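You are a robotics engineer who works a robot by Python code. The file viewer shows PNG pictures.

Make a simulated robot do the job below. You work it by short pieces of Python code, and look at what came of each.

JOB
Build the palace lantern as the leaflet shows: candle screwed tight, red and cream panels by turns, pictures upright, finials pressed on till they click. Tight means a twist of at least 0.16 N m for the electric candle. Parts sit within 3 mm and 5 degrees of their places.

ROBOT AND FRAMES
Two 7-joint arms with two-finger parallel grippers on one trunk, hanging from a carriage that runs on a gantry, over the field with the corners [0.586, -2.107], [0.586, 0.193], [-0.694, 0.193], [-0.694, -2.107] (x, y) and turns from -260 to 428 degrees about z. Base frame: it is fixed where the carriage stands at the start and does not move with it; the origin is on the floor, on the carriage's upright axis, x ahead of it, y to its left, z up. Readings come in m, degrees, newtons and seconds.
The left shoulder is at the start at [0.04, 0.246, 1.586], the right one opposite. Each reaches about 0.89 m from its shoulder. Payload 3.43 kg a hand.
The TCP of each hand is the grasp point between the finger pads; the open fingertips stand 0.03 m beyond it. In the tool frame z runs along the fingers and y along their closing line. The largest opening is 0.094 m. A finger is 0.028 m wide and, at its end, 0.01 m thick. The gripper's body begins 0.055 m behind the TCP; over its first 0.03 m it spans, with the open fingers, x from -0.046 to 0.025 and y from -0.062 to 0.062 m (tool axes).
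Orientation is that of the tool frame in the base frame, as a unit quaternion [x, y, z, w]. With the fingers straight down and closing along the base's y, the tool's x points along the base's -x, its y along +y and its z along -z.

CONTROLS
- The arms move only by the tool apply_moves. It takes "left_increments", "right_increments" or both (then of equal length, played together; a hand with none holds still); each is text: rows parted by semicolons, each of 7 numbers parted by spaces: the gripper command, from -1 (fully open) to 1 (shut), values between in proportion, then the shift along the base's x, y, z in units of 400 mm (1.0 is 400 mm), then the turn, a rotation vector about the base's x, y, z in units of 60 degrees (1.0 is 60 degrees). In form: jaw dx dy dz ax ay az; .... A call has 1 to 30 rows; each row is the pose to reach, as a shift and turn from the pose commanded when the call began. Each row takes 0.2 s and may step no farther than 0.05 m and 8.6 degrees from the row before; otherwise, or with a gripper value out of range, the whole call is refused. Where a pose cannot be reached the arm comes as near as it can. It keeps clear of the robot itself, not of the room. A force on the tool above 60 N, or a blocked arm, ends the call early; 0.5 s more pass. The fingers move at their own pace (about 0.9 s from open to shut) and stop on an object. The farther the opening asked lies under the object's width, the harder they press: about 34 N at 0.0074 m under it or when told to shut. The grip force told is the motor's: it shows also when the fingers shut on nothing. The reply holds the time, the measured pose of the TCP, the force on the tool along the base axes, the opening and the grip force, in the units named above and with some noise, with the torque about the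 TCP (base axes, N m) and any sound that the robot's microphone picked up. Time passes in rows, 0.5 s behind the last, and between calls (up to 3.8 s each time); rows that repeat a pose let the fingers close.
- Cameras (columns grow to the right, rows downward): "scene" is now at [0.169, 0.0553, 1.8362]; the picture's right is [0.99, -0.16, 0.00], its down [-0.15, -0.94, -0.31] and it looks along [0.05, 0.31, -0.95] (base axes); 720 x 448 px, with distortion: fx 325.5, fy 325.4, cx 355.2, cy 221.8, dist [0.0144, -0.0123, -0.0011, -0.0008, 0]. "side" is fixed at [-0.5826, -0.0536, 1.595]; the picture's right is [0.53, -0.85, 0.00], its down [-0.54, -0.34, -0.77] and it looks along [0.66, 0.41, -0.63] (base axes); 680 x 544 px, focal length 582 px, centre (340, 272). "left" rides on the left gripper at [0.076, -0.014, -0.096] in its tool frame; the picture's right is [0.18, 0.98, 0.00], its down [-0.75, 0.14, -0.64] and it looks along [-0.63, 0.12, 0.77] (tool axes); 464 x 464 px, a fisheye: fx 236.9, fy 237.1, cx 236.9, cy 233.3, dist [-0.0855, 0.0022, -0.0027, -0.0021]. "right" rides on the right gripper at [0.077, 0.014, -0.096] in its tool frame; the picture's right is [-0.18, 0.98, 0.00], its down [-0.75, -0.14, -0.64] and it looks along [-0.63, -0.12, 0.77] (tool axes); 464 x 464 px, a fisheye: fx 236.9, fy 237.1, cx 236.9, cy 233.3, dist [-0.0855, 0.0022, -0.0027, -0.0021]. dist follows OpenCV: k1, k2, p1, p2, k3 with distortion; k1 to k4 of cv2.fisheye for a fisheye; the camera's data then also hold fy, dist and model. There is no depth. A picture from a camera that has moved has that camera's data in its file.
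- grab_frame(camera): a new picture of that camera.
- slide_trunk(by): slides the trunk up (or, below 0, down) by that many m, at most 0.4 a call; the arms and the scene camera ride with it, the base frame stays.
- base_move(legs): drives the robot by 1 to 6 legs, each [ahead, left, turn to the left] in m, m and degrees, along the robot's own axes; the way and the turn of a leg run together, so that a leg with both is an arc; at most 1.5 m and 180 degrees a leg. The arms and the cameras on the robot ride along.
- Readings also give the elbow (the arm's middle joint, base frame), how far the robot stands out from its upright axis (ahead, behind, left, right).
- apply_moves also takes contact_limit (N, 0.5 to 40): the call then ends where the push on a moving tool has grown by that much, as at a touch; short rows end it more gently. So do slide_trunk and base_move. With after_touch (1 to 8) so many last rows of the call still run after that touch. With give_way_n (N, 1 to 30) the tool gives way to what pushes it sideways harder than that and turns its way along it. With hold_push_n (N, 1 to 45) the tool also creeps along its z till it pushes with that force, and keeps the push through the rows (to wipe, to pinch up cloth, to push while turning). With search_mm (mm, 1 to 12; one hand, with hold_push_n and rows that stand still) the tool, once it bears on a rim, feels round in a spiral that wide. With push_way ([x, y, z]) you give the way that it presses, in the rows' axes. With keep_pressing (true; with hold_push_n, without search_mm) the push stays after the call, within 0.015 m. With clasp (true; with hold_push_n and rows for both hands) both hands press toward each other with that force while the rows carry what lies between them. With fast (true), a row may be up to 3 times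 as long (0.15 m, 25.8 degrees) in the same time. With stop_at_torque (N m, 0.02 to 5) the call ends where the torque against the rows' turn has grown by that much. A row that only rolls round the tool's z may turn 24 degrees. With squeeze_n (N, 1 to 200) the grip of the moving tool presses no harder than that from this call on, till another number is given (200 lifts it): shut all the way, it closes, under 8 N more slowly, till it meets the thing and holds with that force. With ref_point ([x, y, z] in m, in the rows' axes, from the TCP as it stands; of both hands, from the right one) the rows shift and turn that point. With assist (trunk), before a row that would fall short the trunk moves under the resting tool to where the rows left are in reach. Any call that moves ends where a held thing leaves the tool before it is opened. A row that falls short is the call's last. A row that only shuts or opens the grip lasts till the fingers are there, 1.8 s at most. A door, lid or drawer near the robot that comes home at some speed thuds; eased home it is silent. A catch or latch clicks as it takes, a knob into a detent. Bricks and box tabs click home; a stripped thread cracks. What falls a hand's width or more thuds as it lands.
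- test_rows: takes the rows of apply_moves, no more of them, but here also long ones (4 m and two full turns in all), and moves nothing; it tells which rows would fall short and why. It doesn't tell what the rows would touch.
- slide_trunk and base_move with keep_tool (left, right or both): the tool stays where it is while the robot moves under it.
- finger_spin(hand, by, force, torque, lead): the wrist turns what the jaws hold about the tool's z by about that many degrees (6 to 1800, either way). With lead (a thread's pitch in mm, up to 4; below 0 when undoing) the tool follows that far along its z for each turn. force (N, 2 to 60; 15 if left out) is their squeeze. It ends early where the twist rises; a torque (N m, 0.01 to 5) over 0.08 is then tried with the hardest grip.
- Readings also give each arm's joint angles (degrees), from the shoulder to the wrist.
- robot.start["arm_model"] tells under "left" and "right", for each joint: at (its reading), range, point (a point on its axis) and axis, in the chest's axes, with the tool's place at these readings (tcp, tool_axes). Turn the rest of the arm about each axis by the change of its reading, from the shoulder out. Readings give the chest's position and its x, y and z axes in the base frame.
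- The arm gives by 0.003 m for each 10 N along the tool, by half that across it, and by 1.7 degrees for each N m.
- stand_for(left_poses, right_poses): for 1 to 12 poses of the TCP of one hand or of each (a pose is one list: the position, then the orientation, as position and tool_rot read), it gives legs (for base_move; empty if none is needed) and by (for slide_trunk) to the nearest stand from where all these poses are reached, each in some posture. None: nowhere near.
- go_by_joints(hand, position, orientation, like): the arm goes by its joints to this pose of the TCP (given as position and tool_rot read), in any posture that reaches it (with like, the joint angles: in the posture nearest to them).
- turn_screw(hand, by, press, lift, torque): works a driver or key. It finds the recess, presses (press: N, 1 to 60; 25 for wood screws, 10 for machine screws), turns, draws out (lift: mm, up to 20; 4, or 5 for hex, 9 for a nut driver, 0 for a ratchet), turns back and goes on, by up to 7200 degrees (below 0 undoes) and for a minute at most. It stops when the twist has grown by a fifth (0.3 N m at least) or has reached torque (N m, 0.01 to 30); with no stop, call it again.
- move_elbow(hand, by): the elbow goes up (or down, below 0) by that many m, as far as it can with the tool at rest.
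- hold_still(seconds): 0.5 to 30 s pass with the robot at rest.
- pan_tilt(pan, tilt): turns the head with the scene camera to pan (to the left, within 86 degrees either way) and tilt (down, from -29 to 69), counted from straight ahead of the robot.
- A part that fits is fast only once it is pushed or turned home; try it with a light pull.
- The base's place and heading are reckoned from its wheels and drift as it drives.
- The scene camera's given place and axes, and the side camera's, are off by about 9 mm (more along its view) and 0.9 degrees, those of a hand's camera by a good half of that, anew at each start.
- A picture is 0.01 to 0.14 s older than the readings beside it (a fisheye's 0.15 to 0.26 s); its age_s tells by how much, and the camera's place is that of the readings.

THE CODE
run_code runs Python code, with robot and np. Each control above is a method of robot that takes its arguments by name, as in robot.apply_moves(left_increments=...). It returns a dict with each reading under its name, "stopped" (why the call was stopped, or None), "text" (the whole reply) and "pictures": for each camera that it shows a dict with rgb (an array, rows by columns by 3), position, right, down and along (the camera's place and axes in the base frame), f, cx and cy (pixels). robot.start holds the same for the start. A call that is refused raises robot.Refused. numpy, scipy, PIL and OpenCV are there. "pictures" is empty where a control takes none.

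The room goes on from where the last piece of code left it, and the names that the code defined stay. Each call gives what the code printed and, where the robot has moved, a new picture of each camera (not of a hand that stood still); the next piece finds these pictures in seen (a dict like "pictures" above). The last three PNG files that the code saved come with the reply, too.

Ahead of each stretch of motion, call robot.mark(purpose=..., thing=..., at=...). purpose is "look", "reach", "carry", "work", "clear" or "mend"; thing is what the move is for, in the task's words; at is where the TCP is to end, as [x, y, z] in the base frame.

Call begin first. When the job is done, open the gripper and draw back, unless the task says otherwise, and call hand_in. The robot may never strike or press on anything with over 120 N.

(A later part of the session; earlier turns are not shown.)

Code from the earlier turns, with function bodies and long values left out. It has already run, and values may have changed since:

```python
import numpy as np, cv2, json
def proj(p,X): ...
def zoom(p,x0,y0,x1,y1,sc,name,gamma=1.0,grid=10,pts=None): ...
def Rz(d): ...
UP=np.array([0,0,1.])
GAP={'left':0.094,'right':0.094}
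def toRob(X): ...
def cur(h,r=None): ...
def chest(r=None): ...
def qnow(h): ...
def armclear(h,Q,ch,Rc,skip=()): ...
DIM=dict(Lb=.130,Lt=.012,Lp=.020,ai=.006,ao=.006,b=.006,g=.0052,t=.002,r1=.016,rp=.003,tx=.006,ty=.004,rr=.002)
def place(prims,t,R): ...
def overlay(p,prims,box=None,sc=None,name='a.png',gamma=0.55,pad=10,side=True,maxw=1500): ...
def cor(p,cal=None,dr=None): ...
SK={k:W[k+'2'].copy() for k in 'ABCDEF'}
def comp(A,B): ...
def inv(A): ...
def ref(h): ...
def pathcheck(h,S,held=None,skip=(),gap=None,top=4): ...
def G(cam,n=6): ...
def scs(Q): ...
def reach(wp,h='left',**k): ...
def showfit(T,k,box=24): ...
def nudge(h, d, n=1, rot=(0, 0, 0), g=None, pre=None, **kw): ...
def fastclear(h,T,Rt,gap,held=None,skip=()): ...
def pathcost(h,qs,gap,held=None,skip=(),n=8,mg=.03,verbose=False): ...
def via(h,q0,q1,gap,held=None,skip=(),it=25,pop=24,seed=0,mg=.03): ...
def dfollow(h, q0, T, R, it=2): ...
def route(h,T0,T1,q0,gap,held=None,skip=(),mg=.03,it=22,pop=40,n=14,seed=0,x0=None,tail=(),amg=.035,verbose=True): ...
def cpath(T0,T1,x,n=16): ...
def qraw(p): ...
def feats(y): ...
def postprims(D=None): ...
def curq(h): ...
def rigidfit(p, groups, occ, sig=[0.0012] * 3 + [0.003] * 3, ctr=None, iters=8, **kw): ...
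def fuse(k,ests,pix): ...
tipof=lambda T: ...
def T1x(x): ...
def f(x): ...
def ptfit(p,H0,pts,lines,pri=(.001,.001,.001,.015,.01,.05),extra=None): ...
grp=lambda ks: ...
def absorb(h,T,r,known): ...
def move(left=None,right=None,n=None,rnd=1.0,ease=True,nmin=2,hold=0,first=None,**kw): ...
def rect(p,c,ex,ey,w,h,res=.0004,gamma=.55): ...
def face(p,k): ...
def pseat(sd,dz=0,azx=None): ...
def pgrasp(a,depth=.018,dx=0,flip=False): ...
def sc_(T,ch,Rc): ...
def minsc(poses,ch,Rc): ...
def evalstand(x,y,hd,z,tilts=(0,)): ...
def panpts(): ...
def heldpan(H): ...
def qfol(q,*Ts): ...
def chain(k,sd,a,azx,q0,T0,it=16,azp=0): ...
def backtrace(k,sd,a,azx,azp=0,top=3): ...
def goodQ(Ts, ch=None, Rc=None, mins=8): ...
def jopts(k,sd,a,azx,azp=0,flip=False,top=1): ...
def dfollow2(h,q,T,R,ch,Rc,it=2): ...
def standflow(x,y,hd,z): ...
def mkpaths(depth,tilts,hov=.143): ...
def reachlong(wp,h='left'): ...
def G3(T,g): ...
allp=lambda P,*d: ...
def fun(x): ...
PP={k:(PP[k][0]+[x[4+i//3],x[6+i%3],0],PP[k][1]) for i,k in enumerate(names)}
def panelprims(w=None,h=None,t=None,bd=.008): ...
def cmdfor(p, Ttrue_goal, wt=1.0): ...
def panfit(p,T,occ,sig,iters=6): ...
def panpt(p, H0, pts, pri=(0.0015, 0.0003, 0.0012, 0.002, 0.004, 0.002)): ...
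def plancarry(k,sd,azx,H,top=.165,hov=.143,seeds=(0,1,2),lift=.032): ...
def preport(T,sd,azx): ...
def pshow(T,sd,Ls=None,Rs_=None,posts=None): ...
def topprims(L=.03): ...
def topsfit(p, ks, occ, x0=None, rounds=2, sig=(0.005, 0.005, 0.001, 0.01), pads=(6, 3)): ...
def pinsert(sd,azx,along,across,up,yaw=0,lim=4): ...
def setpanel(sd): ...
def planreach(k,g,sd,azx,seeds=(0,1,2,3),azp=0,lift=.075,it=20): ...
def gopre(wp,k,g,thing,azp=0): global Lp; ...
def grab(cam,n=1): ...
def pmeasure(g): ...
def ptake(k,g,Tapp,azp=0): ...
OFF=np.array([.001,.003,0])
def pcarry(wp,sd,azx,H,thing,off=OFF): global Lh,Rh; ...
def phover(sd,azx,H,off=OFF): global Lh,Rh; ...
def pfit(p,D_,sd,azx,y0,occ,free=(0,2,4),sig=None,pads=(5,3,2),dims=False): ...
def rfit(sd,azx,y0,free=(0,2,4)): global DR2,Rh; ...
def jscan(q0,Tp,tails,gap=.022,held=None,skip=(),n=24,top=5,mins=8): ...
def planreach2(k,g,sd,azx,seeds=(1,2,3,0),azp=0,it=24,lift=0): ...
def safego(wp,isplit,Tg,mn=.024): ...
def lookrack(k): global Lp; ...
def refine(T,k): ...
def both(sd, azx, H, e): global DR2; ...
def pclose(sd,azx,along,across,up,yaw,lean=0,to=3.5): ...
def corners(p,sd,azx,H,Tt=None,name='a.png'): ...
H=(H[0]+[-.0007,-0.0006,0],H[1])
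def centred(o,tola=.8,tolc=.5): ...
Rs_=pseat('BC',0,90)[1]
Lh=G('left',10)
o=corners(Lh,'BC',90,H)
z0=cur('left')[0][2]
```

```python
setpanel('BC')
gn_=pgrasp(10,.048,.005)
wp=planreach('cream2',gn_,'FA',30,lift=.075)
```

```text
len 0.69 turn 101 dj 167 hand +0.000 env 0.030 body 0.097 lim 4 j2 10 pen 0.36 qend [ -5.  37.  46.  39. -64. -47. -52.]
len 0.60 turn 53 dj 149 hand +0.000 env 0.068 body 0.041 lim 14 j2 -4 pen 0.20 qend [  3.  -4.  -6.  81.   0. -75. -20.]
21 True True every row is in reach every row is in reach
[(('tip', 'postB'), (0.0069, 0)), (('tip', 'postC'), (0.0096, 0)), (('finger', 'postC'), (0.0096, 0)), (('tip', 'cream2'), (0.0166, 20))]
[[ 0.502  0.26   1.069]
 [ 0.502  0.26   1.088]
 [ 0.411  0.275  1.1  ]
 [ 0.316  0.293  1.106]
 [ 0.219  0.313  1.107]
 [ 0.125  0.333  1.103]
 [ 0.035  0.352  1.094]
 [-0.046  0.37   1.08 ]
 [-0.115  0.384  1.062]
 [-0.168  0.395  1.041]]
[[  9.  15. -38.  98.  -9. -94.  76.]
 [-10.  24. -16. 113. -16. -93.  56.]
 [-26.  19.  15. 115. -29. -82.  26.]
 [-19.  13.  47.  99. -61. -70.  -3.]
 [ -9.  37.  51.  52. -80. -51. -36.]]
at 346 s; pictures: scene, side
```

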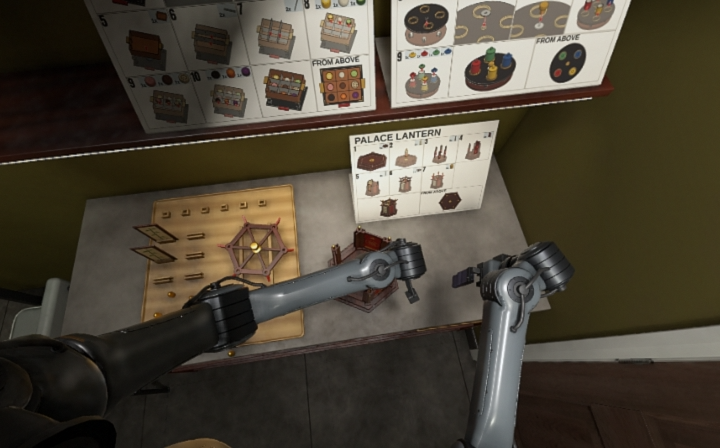

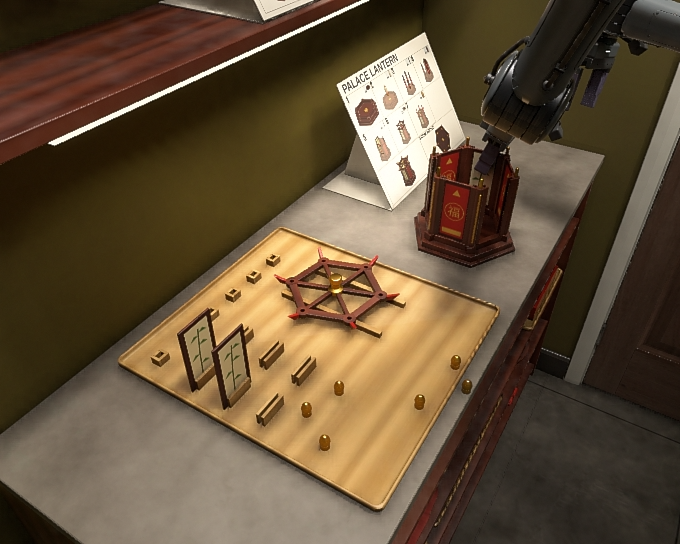

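```python
t1,R1=ref('left'); Tl=(t1+UP*.08,R1); ql=qfol(qnow('left'),(t1+UP*.04,R1),Tl); cand=[]
for a in (10,14):
  gn_=pgrasp(a,.048,.005); Tg=comp((PP['cream2'][0],Rz(0)),gn_); Tp=(Tg[0]+UP*.062,Tg[1])
  for s in (1,2,3):
    rw,bx,Q=route('left',Tl,Tp,ql,.022,tail=[Tg],it=26,seed=s,mg=.025,amg=.036); cand.append((a,rw,bx,Q))
```

```text
len 0.71 turn 128 dj 207 hand +0.000 env 0.041 body 0.097 lim 10 j2 3 pen 0.15 qend [  5.  20.  75.  53. -36. -78. -97.]
len 0.71 turn 124 dj 206 hand +0.000 env 0.039 body 0.094 lim 10 j2 3 pen 0.15 qend [  5.  20.  75.  53. -36. -78. -97.]
len 0.73 turn 112 dj 205 hand +0.000 env 0.039 body 0.092 lim 12 j2 3 pen 0.18 qend [  5.  20.  75.  52. -37. -77. -95.]
len 0.70 turn 134 dj 208 hand +0.000 env 0.040 body 0.087 lim 10 j2 1 pen 0.24 qend [   7.   22.   79.   48.  -37.  -79. -100.]
len 0.71 turn 125 dj 205 hand +0.000 env 0.038 body 0.096 lim 10 j2 3 pen 0.19 qend [  7.  22.  79.  48. -38. -79. -99.]
len 0.72 turn 108 dj 204 hand +0.000 env 0.036 body 0.087 lim 12 j2 1 pen 0.35 qend [  6.  23.  78.  47. -42. -77. -94.]
at 346 s; pictures: none, as the robot has not moved
```

```python
a,rw,bx,Q=cand[2]; gn_=pgrasp(a,.048,.005); Tg=comp((PP['cream2'][0],Rz(0)),gn_)
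wp=[(t1+UP*.06,R1,.018),G3(Tl,.02)]+[(a_,b,.022) for a_,b,c in rw]; GAP['left']=.018
S,n,ok,t=reach(wp); print(n,ok,t[:100]); pathcheck('left',S,gap=.022,top=5,skip=('panBC',)); print(np.array([w[0] for w in wp]).round(3)); print(Q.round())
ok2,t=reachlong(wp+[G3(Tg,0)]); print(ok2)
if ok and ok2:
    robot.mark(purpose='reach',thing='cream panel',at=[float(v) for v in toRob(Tg[0])])
    move(wp[:8],first=.018); rest=wp[8:]
    T=np.array([w[0] for w in rest]+[Tg[0]])[None]; R=np.array([w[1] for w in rest]+[Tg[1]])[None]
    Qr,err=dfollow('left',qnow('left'),T,R,4); env,body,lim=armclear('left',Qr[0],*chest(),('lantern',)); print('rest env',env.round(3),'lim',lim.round(),Qr[0,-1].round())
    if env.min()>.026:
        move(rest); Tapp=lookrack('cream2'); Tapp=refine(Tapp,'cream2'); overlay(Lp,place(panelprims(),*Tapp),name='a.png',box=(220,50,300,220),sc=6.5)
```

```text
23 False left hand would fall short: row 12, 13, 14 (row 12: the arm would meet the robot's body; short by 0.
[(('tip', 'postB'), (0.0069, 0)), (('tip', 'postC'), (0.0095, 0)), (('finger', 'postC'), (0.0095, 0)), (('finger', 'postB'), (0.0164, 0)), (('tip', 'cream2'), (0.0166, 22))]
[[ 0.502  0.26   1.073]
 [ 0.502  0.26   1.093]
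 [ 0.387  0.246  1.12 ]
 [ 0.271  0.247  1.134]
 [ 0.16   0.259  1.137]
 [ 0.057  0.279  1.131]
 [-0.031  0.306  1.117]
 [-0.102  0.336  1.096]
 [-0.149  0.367  1.07 ]
 [-0.168  0.395  1.041]]
[[  12.   12.  -43.   97.   -8.  -95.   78.]
 [   4.   17.  -37.  108.  -12.  -99.   70.]
 [  -6.   19.  -27.  116.  -14. -102.   59.]
 [ -15.   19.  -16.  122.  -15. -103.   46.]
 [ -22.   17.   -5.  125.  -15. -103.   32.]
 [ -26.   12.    7.  125.  -15. -103.   16.]
 [ -27.    8.   18.  123.  -16. -102.    0.]
 [ -25.    4.   29.  119.  -17. -101.  -15.]
 [ -20.    3.   38.  114.  -18. -100.  -29.]
 [ -15.    3.   47.  107.  -21.  -98.  -42.]
 [  -9.    4.   56.   99.  -25.  -96.  -54.]
 [  -2.    6.   65.   90.  -30.  -94.  -67.]
 [   4.   10.   74.   80.  -36.  -93.  -81.]
 [  10.   16.   83.   67.  -43.  -92.  -95.]
 [   5.   20.   75.   52.  -37.  -77.  -95.]]
False
at 346 s; pictures: scene, side
```

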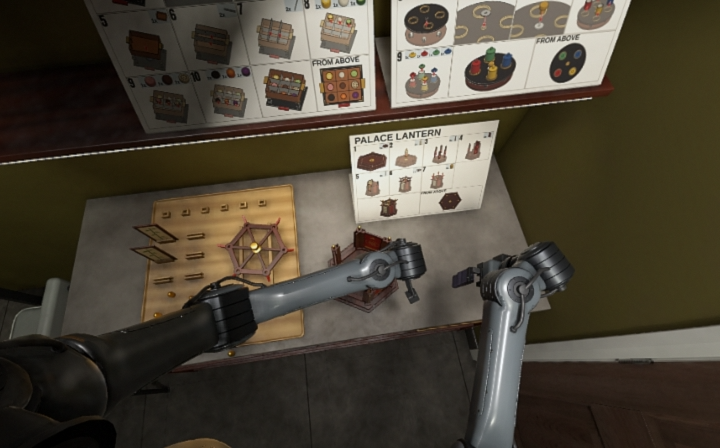

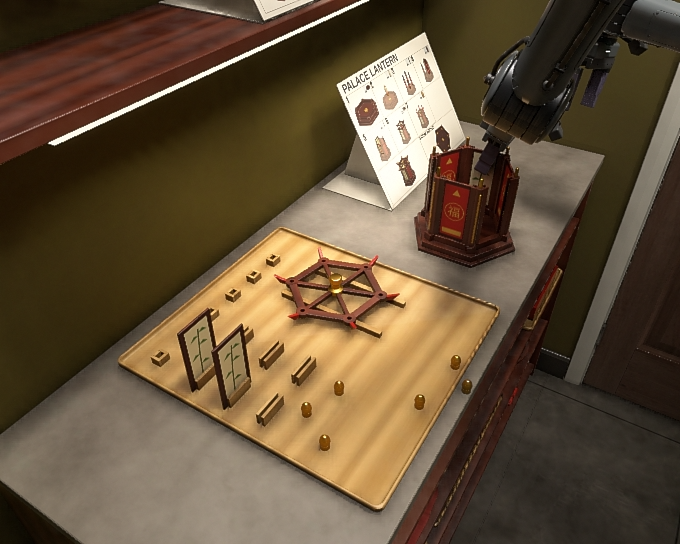

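```python
gn_=pgrasp(10,.048,.005); Tg=comp((PP['cream2'][0],Rz(0)),gn_); Tp=(Tg[0]+UP*.062,Tg[1])
rw0,bx0,Q0=route('left',Tl,Tp,ql,.022,tail=[Tg],it=20,seed=0,mg=.025,amg=.03)
def evalx(x,T0,T1,q0,tail,pre=(),gap=.022):
    T,R=cpath(T0,T1,x[None],14); Tt=np.concatenate([T,np.array([a[0] for a in tail])[None]],1); Rt=np.concatenate([R,np.array([a[1] for a in tail])[None]],1)
    Q,err=dfollow('left',q0,Tt,Rt); env,body,lim=armclear('left',Q[0],*chest(),('lantern',))
    T8,R8=cpath(T0,T1,x[None],8); wp=list(pre)+[(a,b,gap) for a,b in zip(T8[0],R8[0])]; S,n,ok,t=reach(wp)
    print('env %.3f lim %.0f j2 %.0f'%(env.min(),lim.min(),Q[0,:,1].min()),Q[0,-2].round(),n,ok); return wp,ok
pre=[(t1+UP*.06,R1,.018),G3(Tl,.02)]; opts={}
for i in (0,2):
    for w in (1,.7,.45,.25):
        opts[i,w]=evalx(cand[i][2]*w+bx0*(1-w),Tl,Tp,ql,[Tg],pre)
```

```text
len 0.73 turn 114 dj 215 hand +0.000 env 0.033 body 0.094 lim 10 j2 3 pen 0.12 qend [   6.   19.   76.   54.  -32.  -79. -101.]
env 0.041 lim 10 j2 3 [ 10.  15.  83.  67. -41. -92. -97.] 20 True
env 0.039 lim 10 j2 3 [ 10.  15.  82.  68. -40. -92. -98.] 21 True
env 0.037 lim 10 j2 3 [ 10.  15.  82.  68. -39. -92. -99.] 21 True
env 0.035 lim 10 j2 3 [  10.   15.   82.   68.  -38.  -92. -100.] 22 True
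env 0.039 lim 12 j2 3 [ 10.  16.  83.  67. -43. -92. -95.] 23 False
env 0.037 lim 11 j2 3 [ 10.  15.  83.  68. -41. -92. -97.] 22 False
env 0.035 lim 11 j2 3 [ 10.  15.  82.  68. -39. -92. -99.] 22 False
env 0.034 lim 11 j2 3 [  10.   15.   82.   68.  -38.  -92. -100.] 22 False
at 346 s; pictures: scene, side
```

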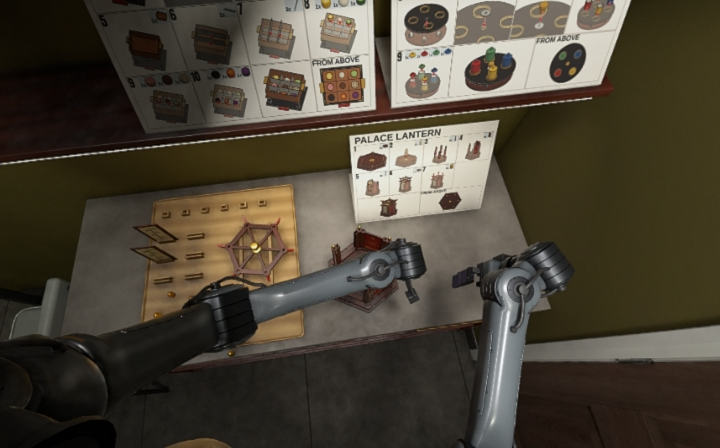

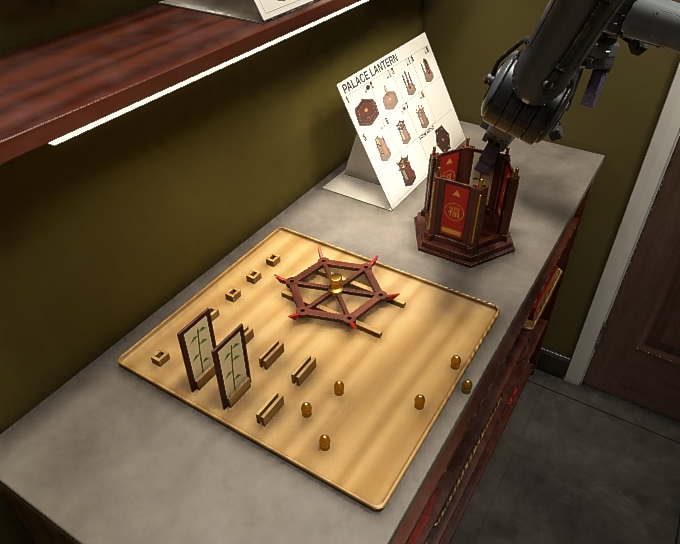

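```python
def goreach(wp,isplit,k,Tg,thing):
    global Tapp
    GAP['left']=.018; robot.mark(purpose='reach',thing=thing,at=[float(v) for v in toRob(Tg[0])])
    move(wp[:isplit],first=.018); rest=wp[isplit:]
    T=np.array([w[0] for w in rest]+[Tg[0]])[None]; R=np.array([w[1] for w in rest]+[Tg[1]])[None]
    Qr,err=dfollow('left',qnow('left'),T,R,4); env,body,lim=armclear('left',Qr[0],*chest(),('lantern',)); print('rest env',env.round(3),'lim',lim.round(),Qr[0,-1].round())
    if env.min()>.026:
        move(rest); Tapp=lookrack(k); Tapp=refine(Tapp,k); overlay(Lp,place(panelprims(),*Tapp),name='a.png',box=(220,50,300,220),sc=6.5)
wp=opts[0,1][0]; S,n,ok,t=reach(wp); pathcheck('left',S,gap=.022,top=6,skip=('panBC','postB','postC')); print(np.array([w[0] for w in wp]).round(3))
hc=fastclear('left',np.array([w[0] for w in wp[2:]]),np.array([w[1] for w in wp[2:]]),.022,None,()); print(hc.round(3))
if ok and hc.min()>.012: goreach(wp,8,'cream2',Tg,'cream panel')
```

```text
[(('tip', 'cream2'), (0.0166, 18)), (('finger', 'pinC'), (0.0175, 0)), (('tip', 'pinB'), (0.0194, 0)), (('tip', 'pinC'), (0.0228, 0)), (('finger', 'pinB'), (0.0267, 0)), (('tip', 'panAB'), (0.0269, 0))]
[[ 0.502  0.26   1.073]
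 [ 0.502  0.26   1.093]
 [ 0.407  0.253  1.097]
 [ 0.306  0.253  1.1  ]
 [ 0.204  0.259  1.102]
 [ 0.104  0.272  1.1  ]
 [ 0.011  0.292  1.094]
 [-0.068  0.319  1.083]
 [-0.129  0.354  1.066]
 [-0.168  0.395  1.041]]
[0.045 0.044 0.097 0.172 0.166 0.097 0.045 0.017]
t 350.5 stopped: None
  left [-0.0695, 0.3182, 1.0838] F [-0.3, -0.2, 0.1] T [0.0, -0.01, 0.01] gap 0.0215 grip 0.1 q [-14.7, 3.2, 45.6, 104.1, -30.3, -98.8, -50.9]
  left joints allow a turn about the tool's z of: [150.0, -290.0] | chest position: [0.2583, -0.1591, 1.6021]
  err mm [0.4 0.8 0.8] deg [0.1  0.28 0.31]
rest env [0.041 0.045 0.102] lim [18. 23. 37.] [  5.  20.  75.  53. -36. -78. -97.]
t 352.1 stopped: None
  left [-0.1712, 0.3936, 1.0409] F [0.2, -0.2, -0.3] T [-0.03, -0.01, 0.01] gap 0.0215 grip 0.0 q [9.6, 16.3, 82.7, 66.2, -44.0, -91.6, -94.1]
  left joints allow a turn about the tool's z of: [190.0, -360.0] | chest position: [0.2583, -0.1591, 1.6021]
  err mm [-0.6  0.3  0.2] deg [-0.36  0.13  0.1 ]
rigid [-0.31  2.34  0.22] [-0.1   0.02  0.17] sd [0.15 0.09 0.21] rms 0.057
rigid [-0.09 -0.03 -0.05] [-0.35  0.01 -0.46] sd [0.34 0.1  0.39] rms 0.040
top middle apparent - model [-0.38  2.56  0.16]
rigid [-0.15 -0.05  0.16] [-0.09  0.03 -0.1 ] sd [0.33 0.1  0.38] rms 0.039
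rigid [-0.05 -0.01  0.07] [0.05 0.02 0.04] sd [0.33 0.09 0.38] rms 0.040
top middle apparent - model [-0.55  2.52  0.39] [-0.49  0.08 -0.37]
at 352 s; pictures: scene, left, side, a.png
```

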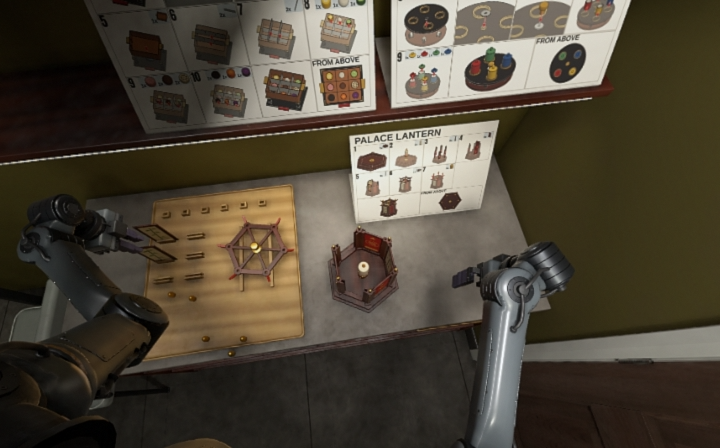

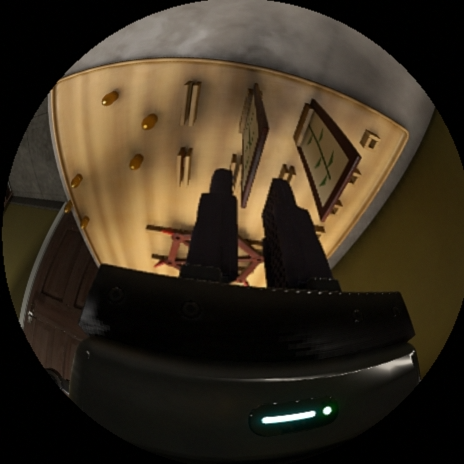

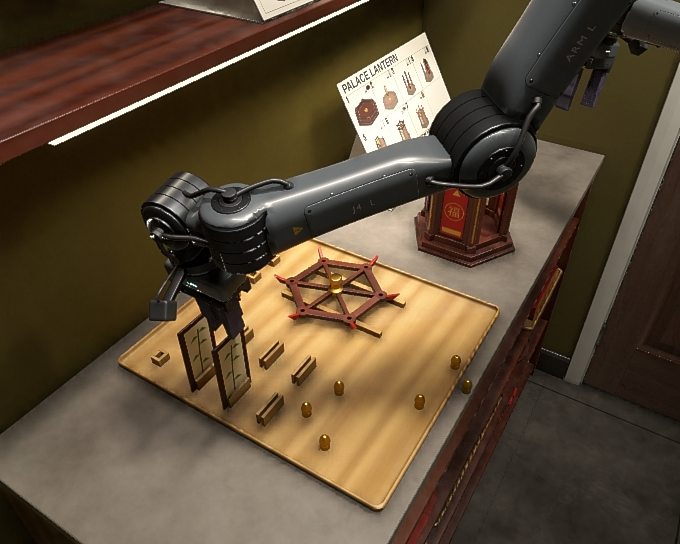

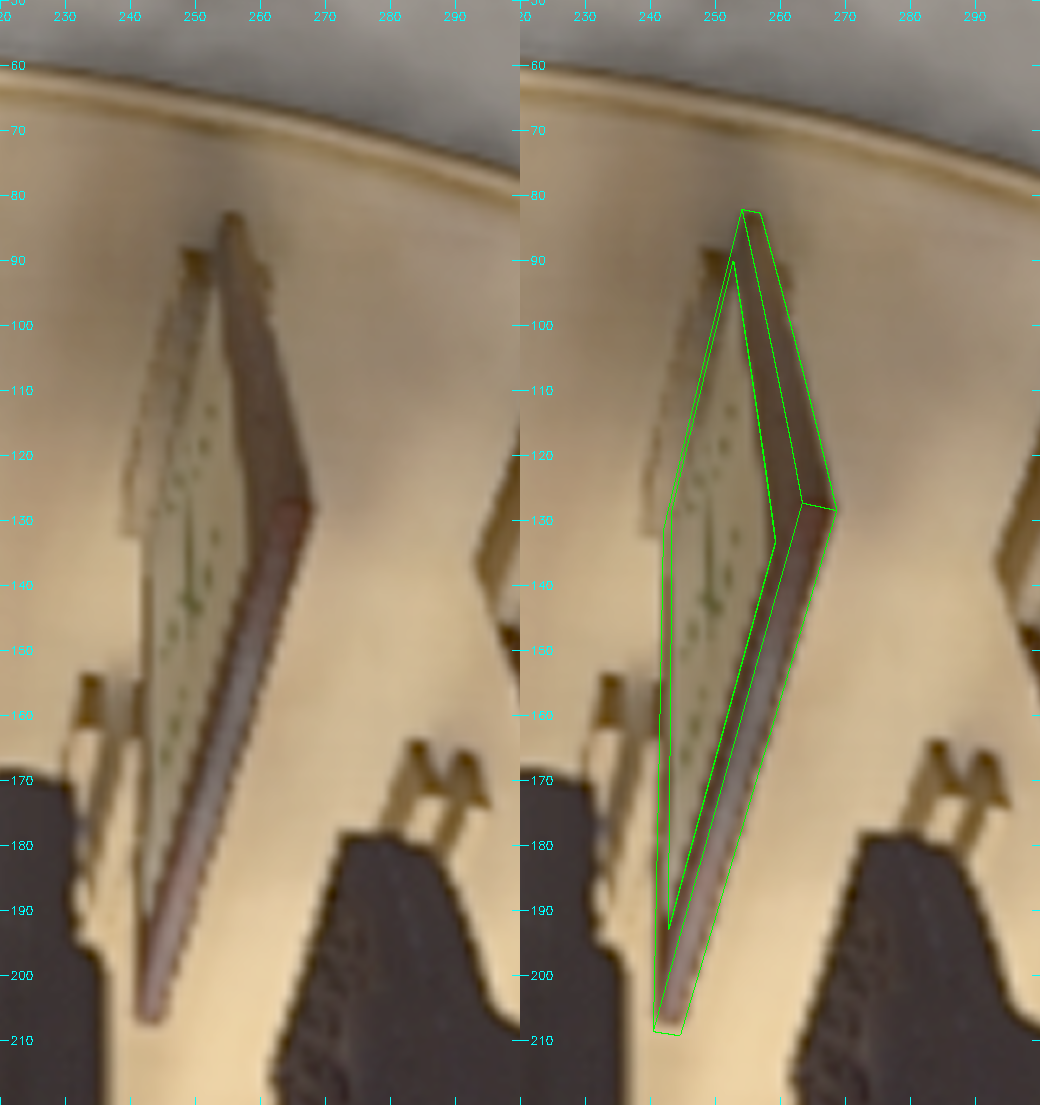

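```python
H,Lg=ptake('cream2',gn_,Tapp); print(H,inv(gn_))
H=(H[0]+[-.0010,0,0],H[1])
wp=plancarry('cream2','FA',30,H,top=.160,hov=.137)
Q,err=dfollow('left',qnow('left'),np.array([w[0] for w in wp])[None],np.array([w[1] for w in wp])[None],4); print(Q[0].round()); print([a.round(3) for a in armclear('left',Q[0],*chest(),('lantern',))])
```

```text
t 353.7 stopped: None
  left [-0.1724, 0.3948, 0.9788] F [0.6, 1.2, 0.3] T [0.03, 0.01, 0.01] gap 0.0145 grip 0.1 q [5.3, 21.1, 74.8, 51.0, -37.6, -77.0, -95.3]
  left joints allow a turn about the tool's z of: [200.0, -360.0] | chest position: [0.2582, -0.1591, 1.6021]
  err mm [-1.4 -0.7 -0.2] deg [-0.13 -0.21  0.12]
t 354.7 stopped: None
  left [-0.1724, 0.3948, 0.9787] F [-0.1, 0.7, 0.7] T [-0.02, 0.01, -0.01] gap 0.0073 grip 27.8 q [5.3, 21.1, 74.8, 51.0, -37.6, -77.0, -95.3]
  left joints allow a turn about the tool's z of: [200.0, -360.0] | chest position: [0.2583, -0.1591, 1.6021]
rigid [ 0.33 -0.48 -0.17] [-0.01 -0.11 -0.04] sd [0.29 0.13 0.46] rms 0.032
(array([ 0.0184, -0.0005,  0.1135]), array([[-0.9851, -0.0007, -0.1718],
       [-0.0008,  1.    ,  0.0002],
       [ 0.1718,  0.0003, -0.9851]])) (array([0.0198, 0.    , 0.1133]), array([[-0.9848,  0.    , -0.1736],
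       [ 0.    ,  1.    ,  0.    ],
       [ 0.1736,  0.    , -0.9848]]))
len 0.59 turn 41 dj 119 hand -0.000 env 0.041 body 0.040 lim 15 j2 -4 pen 0.20 qend [  3.  -3.  -6.  81.  -1. -75. -18.]
16 True True every row is in reach every row is in reach
[(('held', 'pinA'), (0.0043, 14)), (('held', 'pinF'), (0.0044, 13)), (('held', 'postA'), (0.0069, 15)), (('held', 'postF'), (0.007, 15)), (('held', 'panAB'), (0.0169, 15))]
[[-0.169  0.397  1.003]
 [-0.169  0.397  1.011]
 [-0.124  0.405  1.024]
 [-0.08   0.41   1.033]
 [-0.033  0.41   1.041]
 [ 0.02   0.405  1.051]
 [ 0.085  0.394  1.065]
 [ 0.164  0.378  1.088]
 [ 0.264  0.356  1.123]
 [ 0.386  0.326  1.172]
 [ 0.386  0.326  1.149]]
[[   6.   19.   78.   57.  -41.  -82.  -94.]
 [   7.   18.   79.   59.  -42.  -84.  -93.]
 [   5.   10.   71.   73.  -39.  -84.  -85.]
 [   2.    6.   62.   82.  -34.  -83.  -78.]
 [  -1.    2.   53.   89.  -29.  -82.  -71.]
 [  -4.   -0.   45.   94.  -25.  -83.  -65.]
 [  -6.   -2.   36.  100.  -20.  -85.  -58.]
 [  -7.   -3.   24.  105.  -14.  -89.  -48.]
 [  -4.   -3.    9.  107.   -8.  -94.  -35.]
 [   4.   -4.   -7.  105.   -1. -100.  -18.]
 [   3.   -4.   -7.  103.   -1.  -97.  -18.]]
[array([0.079, 0.072, 0.061, 0.054, 0.049, 0.046, 0.042, 0.041, 0.049, 0.069, 0.069]), array([0.17 , 0.168, 0.134, 0.112, 0.096, 0.082, 0.07 , 0.059, 0.053, 0.04 , 0.041]), array([32.581, 30.736, 31.048, 28.629, 25.481, 22.915, 20.757, 19.639, 19.967, 14.723, 18.314])]
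at 355 s; pictures: scene, left, side, a.png
```

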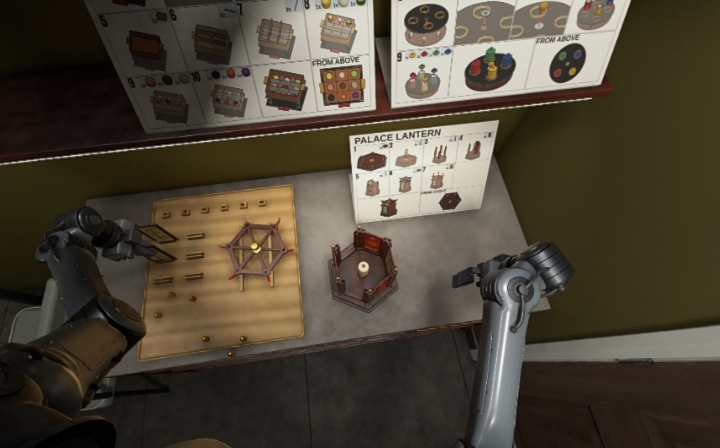

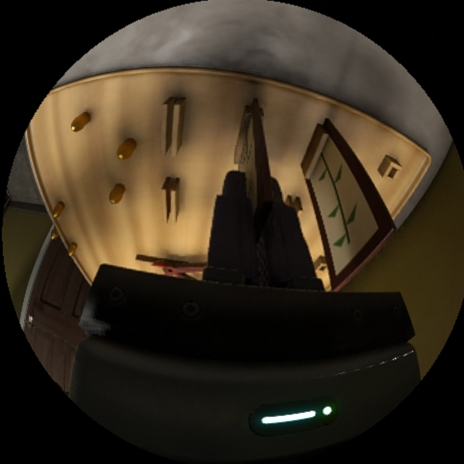

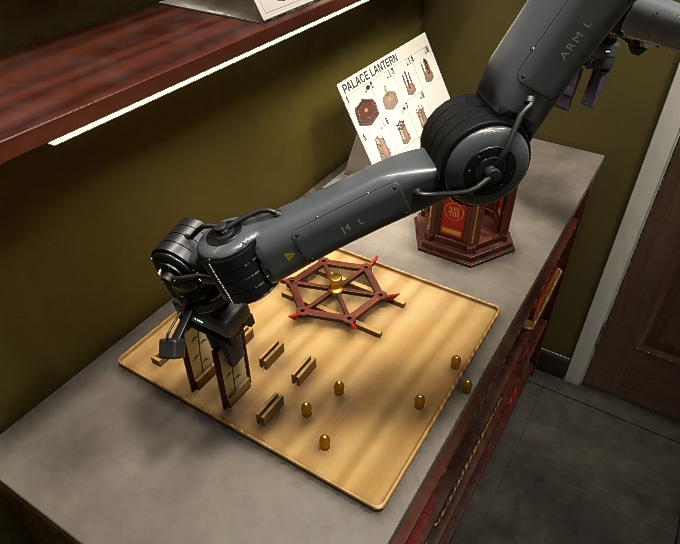

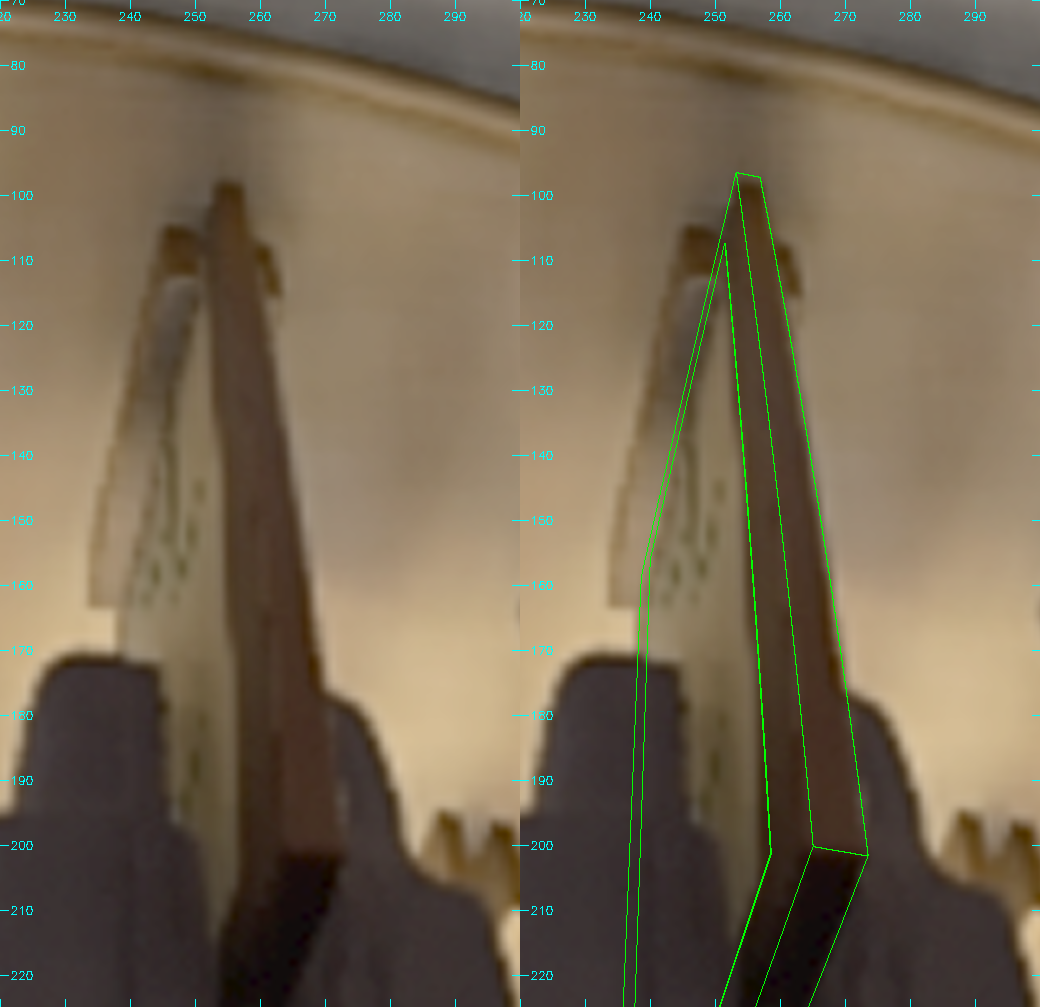

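```python
def pcarry2(wp,sd,azx,H,thing,off=OFF):
    global Lh
    wp=list(wp); wp[-1]=(wp[-1][0]+off,)+wp[-1][1:]; wp[-2]=(wp[-2][0]+off,)+wp[-2][1:]
    robot.mark(purpose='carry',thing=thing,at=[float(v) for v in toRob(comp(pseat(sd,0,azx),inv(H))[0])])
    move(wp,nmin=21); Lh=G('left',10); o=corners(Lh,sd,azx,H)
    Rs_=pseat(sd,0,azx)[1]; Tc=comp(ref('left'),H); Tm=comp(cur('left'),H); print('cmd - reading at the foot (along,across,up)',(Rs_.T@(Tc[0]-Tm[0])*1000).round(2))
    y=both(sd,azx,H,(np.array([(o[0,0]+o[1,0])/2,o[:,1].mean(),o[:,2].mean()])/1000,np.eye(3))); return o
o=pcarry2(wp,'FA',30,H,'cream panel')
```

```text
t 359.2 stopped: None
  left [0.3867, 0.3291, 1.1496] F [-0.4, -0.2, 0.1] T [0.01, -0.01, 0.0] gap 0.0073 grip 27.6 q [3.6, -4.1, -5.6, 102.0, -3.9, -96.7, -15.7]
  left joints allow a turn about the tool's z of: [120.0, -240.0] | chest position: [0.2583, -0.1591, 1.6022]
  err mm [1.4 1.2 0.6] deg [0.1  0.04 0.29]
left FA shift [ 2.09  3.26 -0.18] yaw -0.14 sd [0.21 0.21 0.57] rms 0.047
F post shift [0.07 0.02] panel shift [-0.36  0.28] -> gap to core 2.38 across 0.91 up 6.96
A post shift [-0.19 -0.09] panel shift [-0.    0.17] -> gap to core 1.30 across 1.65 up 6.91
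along 0.54 across 1.28 yaw 0.65 up 6.93
cmd - reading at the foot (along,across,up) [-1.46 -0.45 -0.47]
right FA shift [1.97 1.44 0.23] yaw -0.01 sd [0.75 0.76 0.65] rms 0.062
right pos [0.63 1.28 6.09] rot [-0.   -0.17  0.  ] dims [-0.5  0.   0.3] rms 0.111
at 359 s; pictures: scene, left, side, a.png, b.png
```

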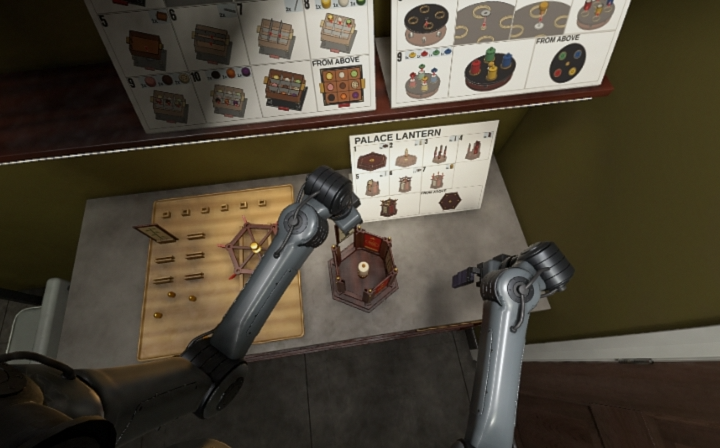

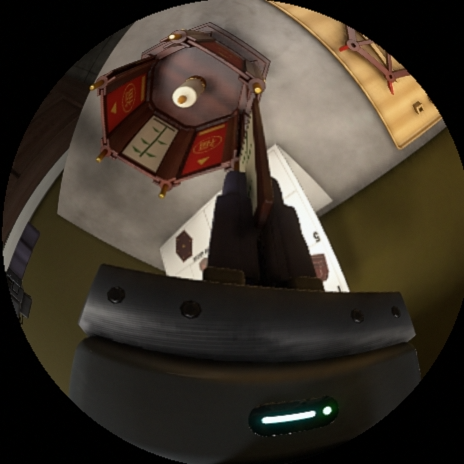

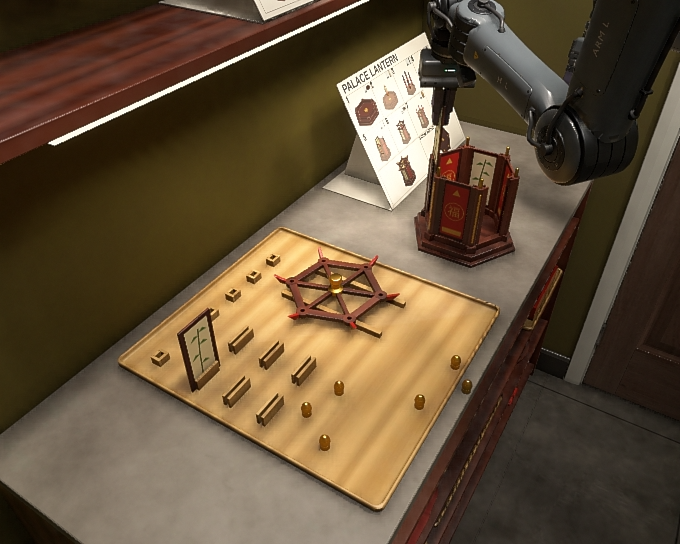

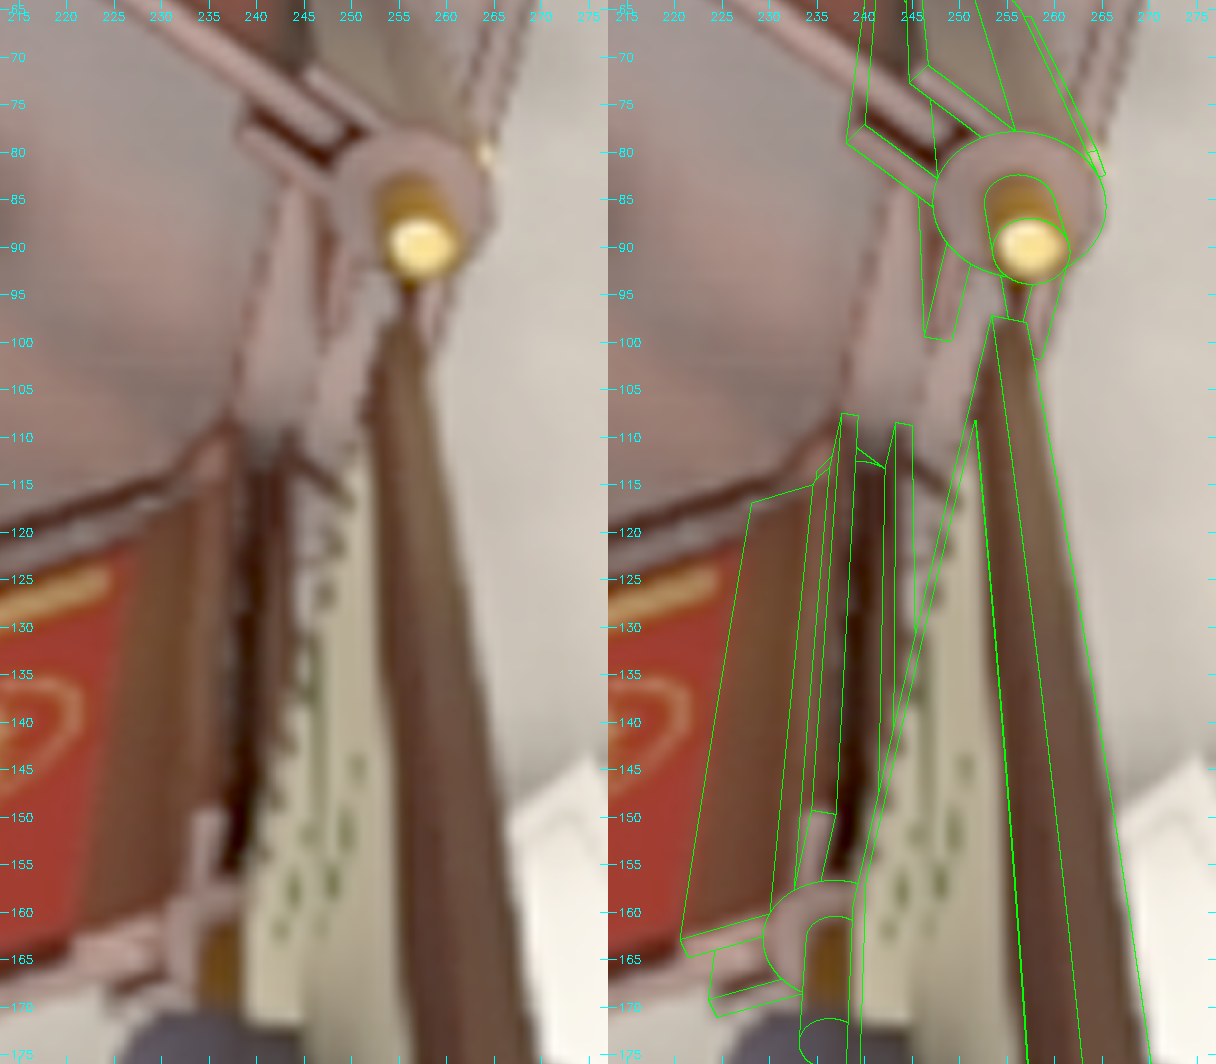

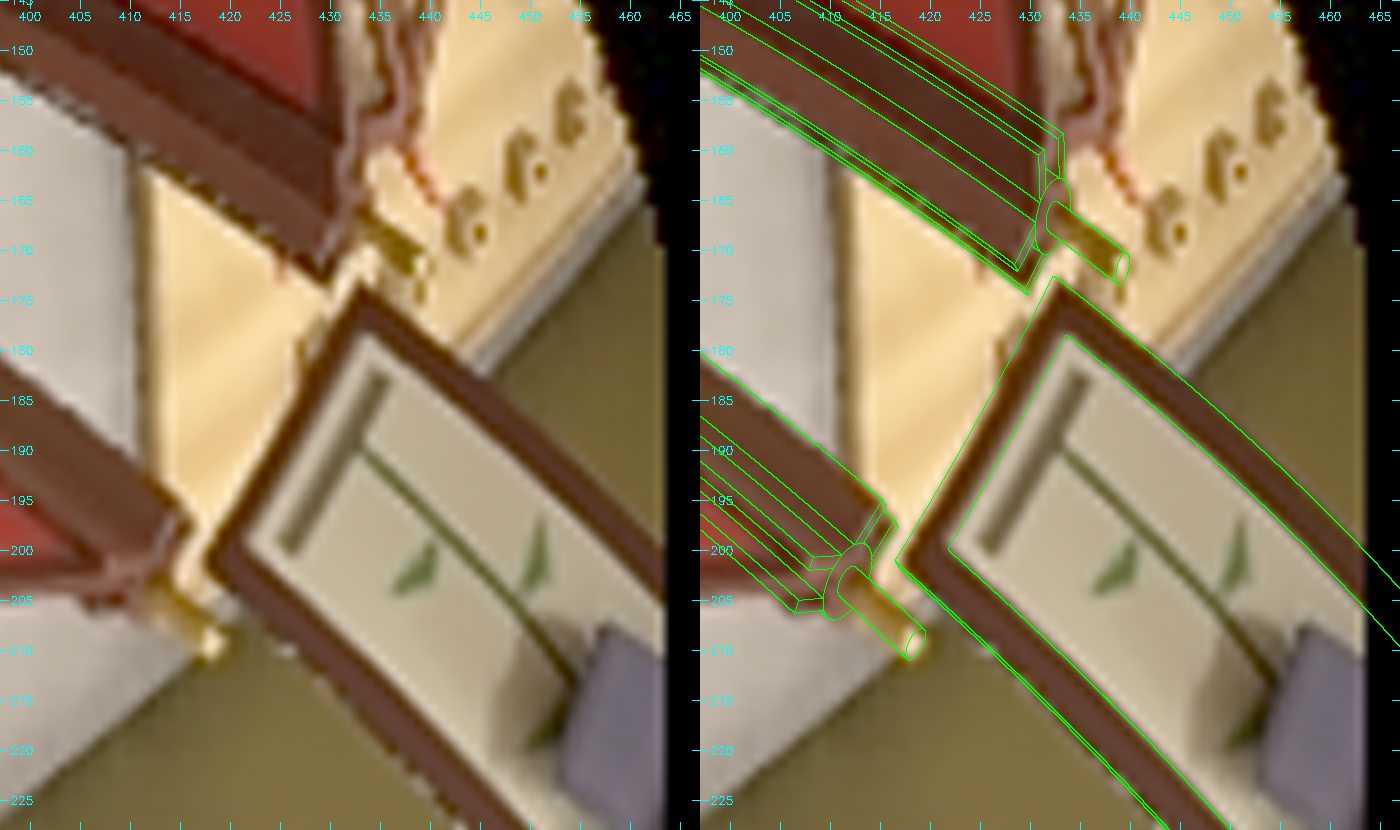

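```python
robot.mark(purpose='work',thing='cream panel',at=[float(v) for v in toRob(comp(pseat('FA',0,30),inv(H))[0])])
z0=cur('left')[0][2]; Rs_=pseat('FA',0,30)[1]
r=nudge('left',[0,0,-(DIM['Lb']+.011)],20,pre=Rs_@np.array([0.1,-1.2,-1.5])/1000,rot=(0,0,-0.5),contact_limit=4)
print('travel',z0-cur('left')[0][2])
```

```text
t 360.6 stopped: stopped in row 4 (left hand): the force on the tool changed by as much as was asked; the commanded pose now lies on the row's line, as far along as the tool got
  left [0.3868, 0.3275, 1.1444] F [-0.3, -0.1, 0.0] T [-0.03, -0.05, 0.04] gap 0.0073 grip 27.7 q [3.5, -4.1, -5.7, 101.4, -4.1, -95.9, -16.0]
  left joints allow a turn about the tool's z of: [120.0, -240.0] | chest position: [0.2583, -0.1591, 1.6021]
  moved mm [ 0.1 -1.6 -5.2]
travel 0.005199999999999871
at 361 s; pictures: scene, left, side
```

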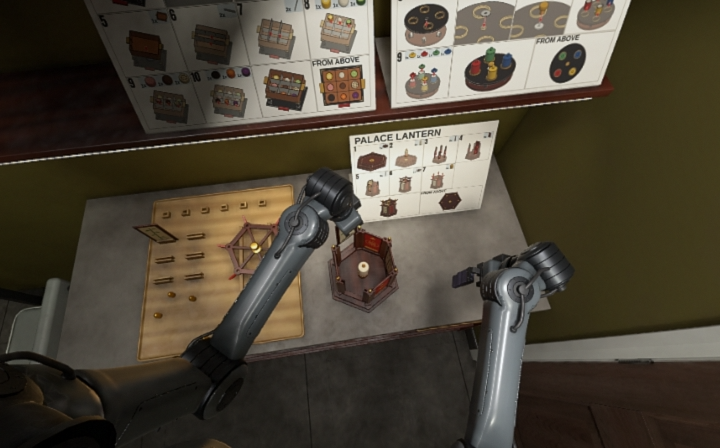

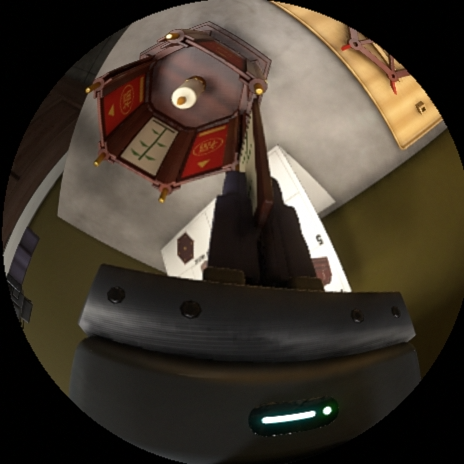

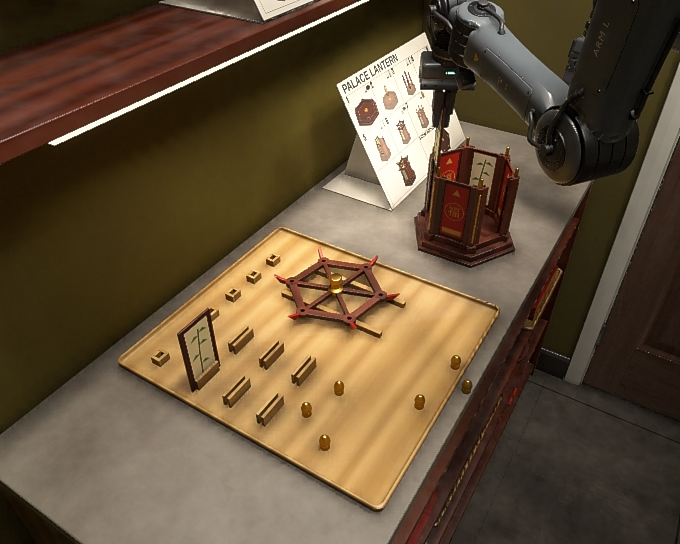

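```python
Lh=G('left',10); o=corners(Lh,'FA',30,H)
y=both('FA',30,H,(np.array([(o[0,0]+o[1,0])/2,o[:,1].mean(),0.5])/1000,np.eye(3)))
S_=G('side',10); uv=proj(cor(S_),[SK[k]+UP*DIM['Lb'] for k in 'FA']); c=uv.mean(0).astype(int)
zoom(S_,c[0]-20,c[1]-35,c[0]+20,c[1]+30,14,'c.png',gamma=.7)
```

```text
left FA shift [0.81 1.89 0.28] yaw -0.15 sd [0.2  0.21 0.58] rms 0.042
F post shift [-0.04  0.03] panel shift [-0.03  0.47] -> gap to core 3.62 across 0.44 up 1.37
A post shift [ 0.21 -0.04] panel shift [-0.    0.24] -> gap to core 0.56 across 0.36 up 1.16
along 1.53 across 0.40 yaw -0.07 up 1.27
right FA shift [2.2  0.98 0.12] yaw 0.01 sd [0.9  1.02 0.77] rms 0.061
right pos [1.29 0.4  1.01] rot [ 0.   -0.23 -0.  ] dims [-0.5  0.   0.3] rms 0.109
at 361 s; pictures: a.png, b.png, c.png
```

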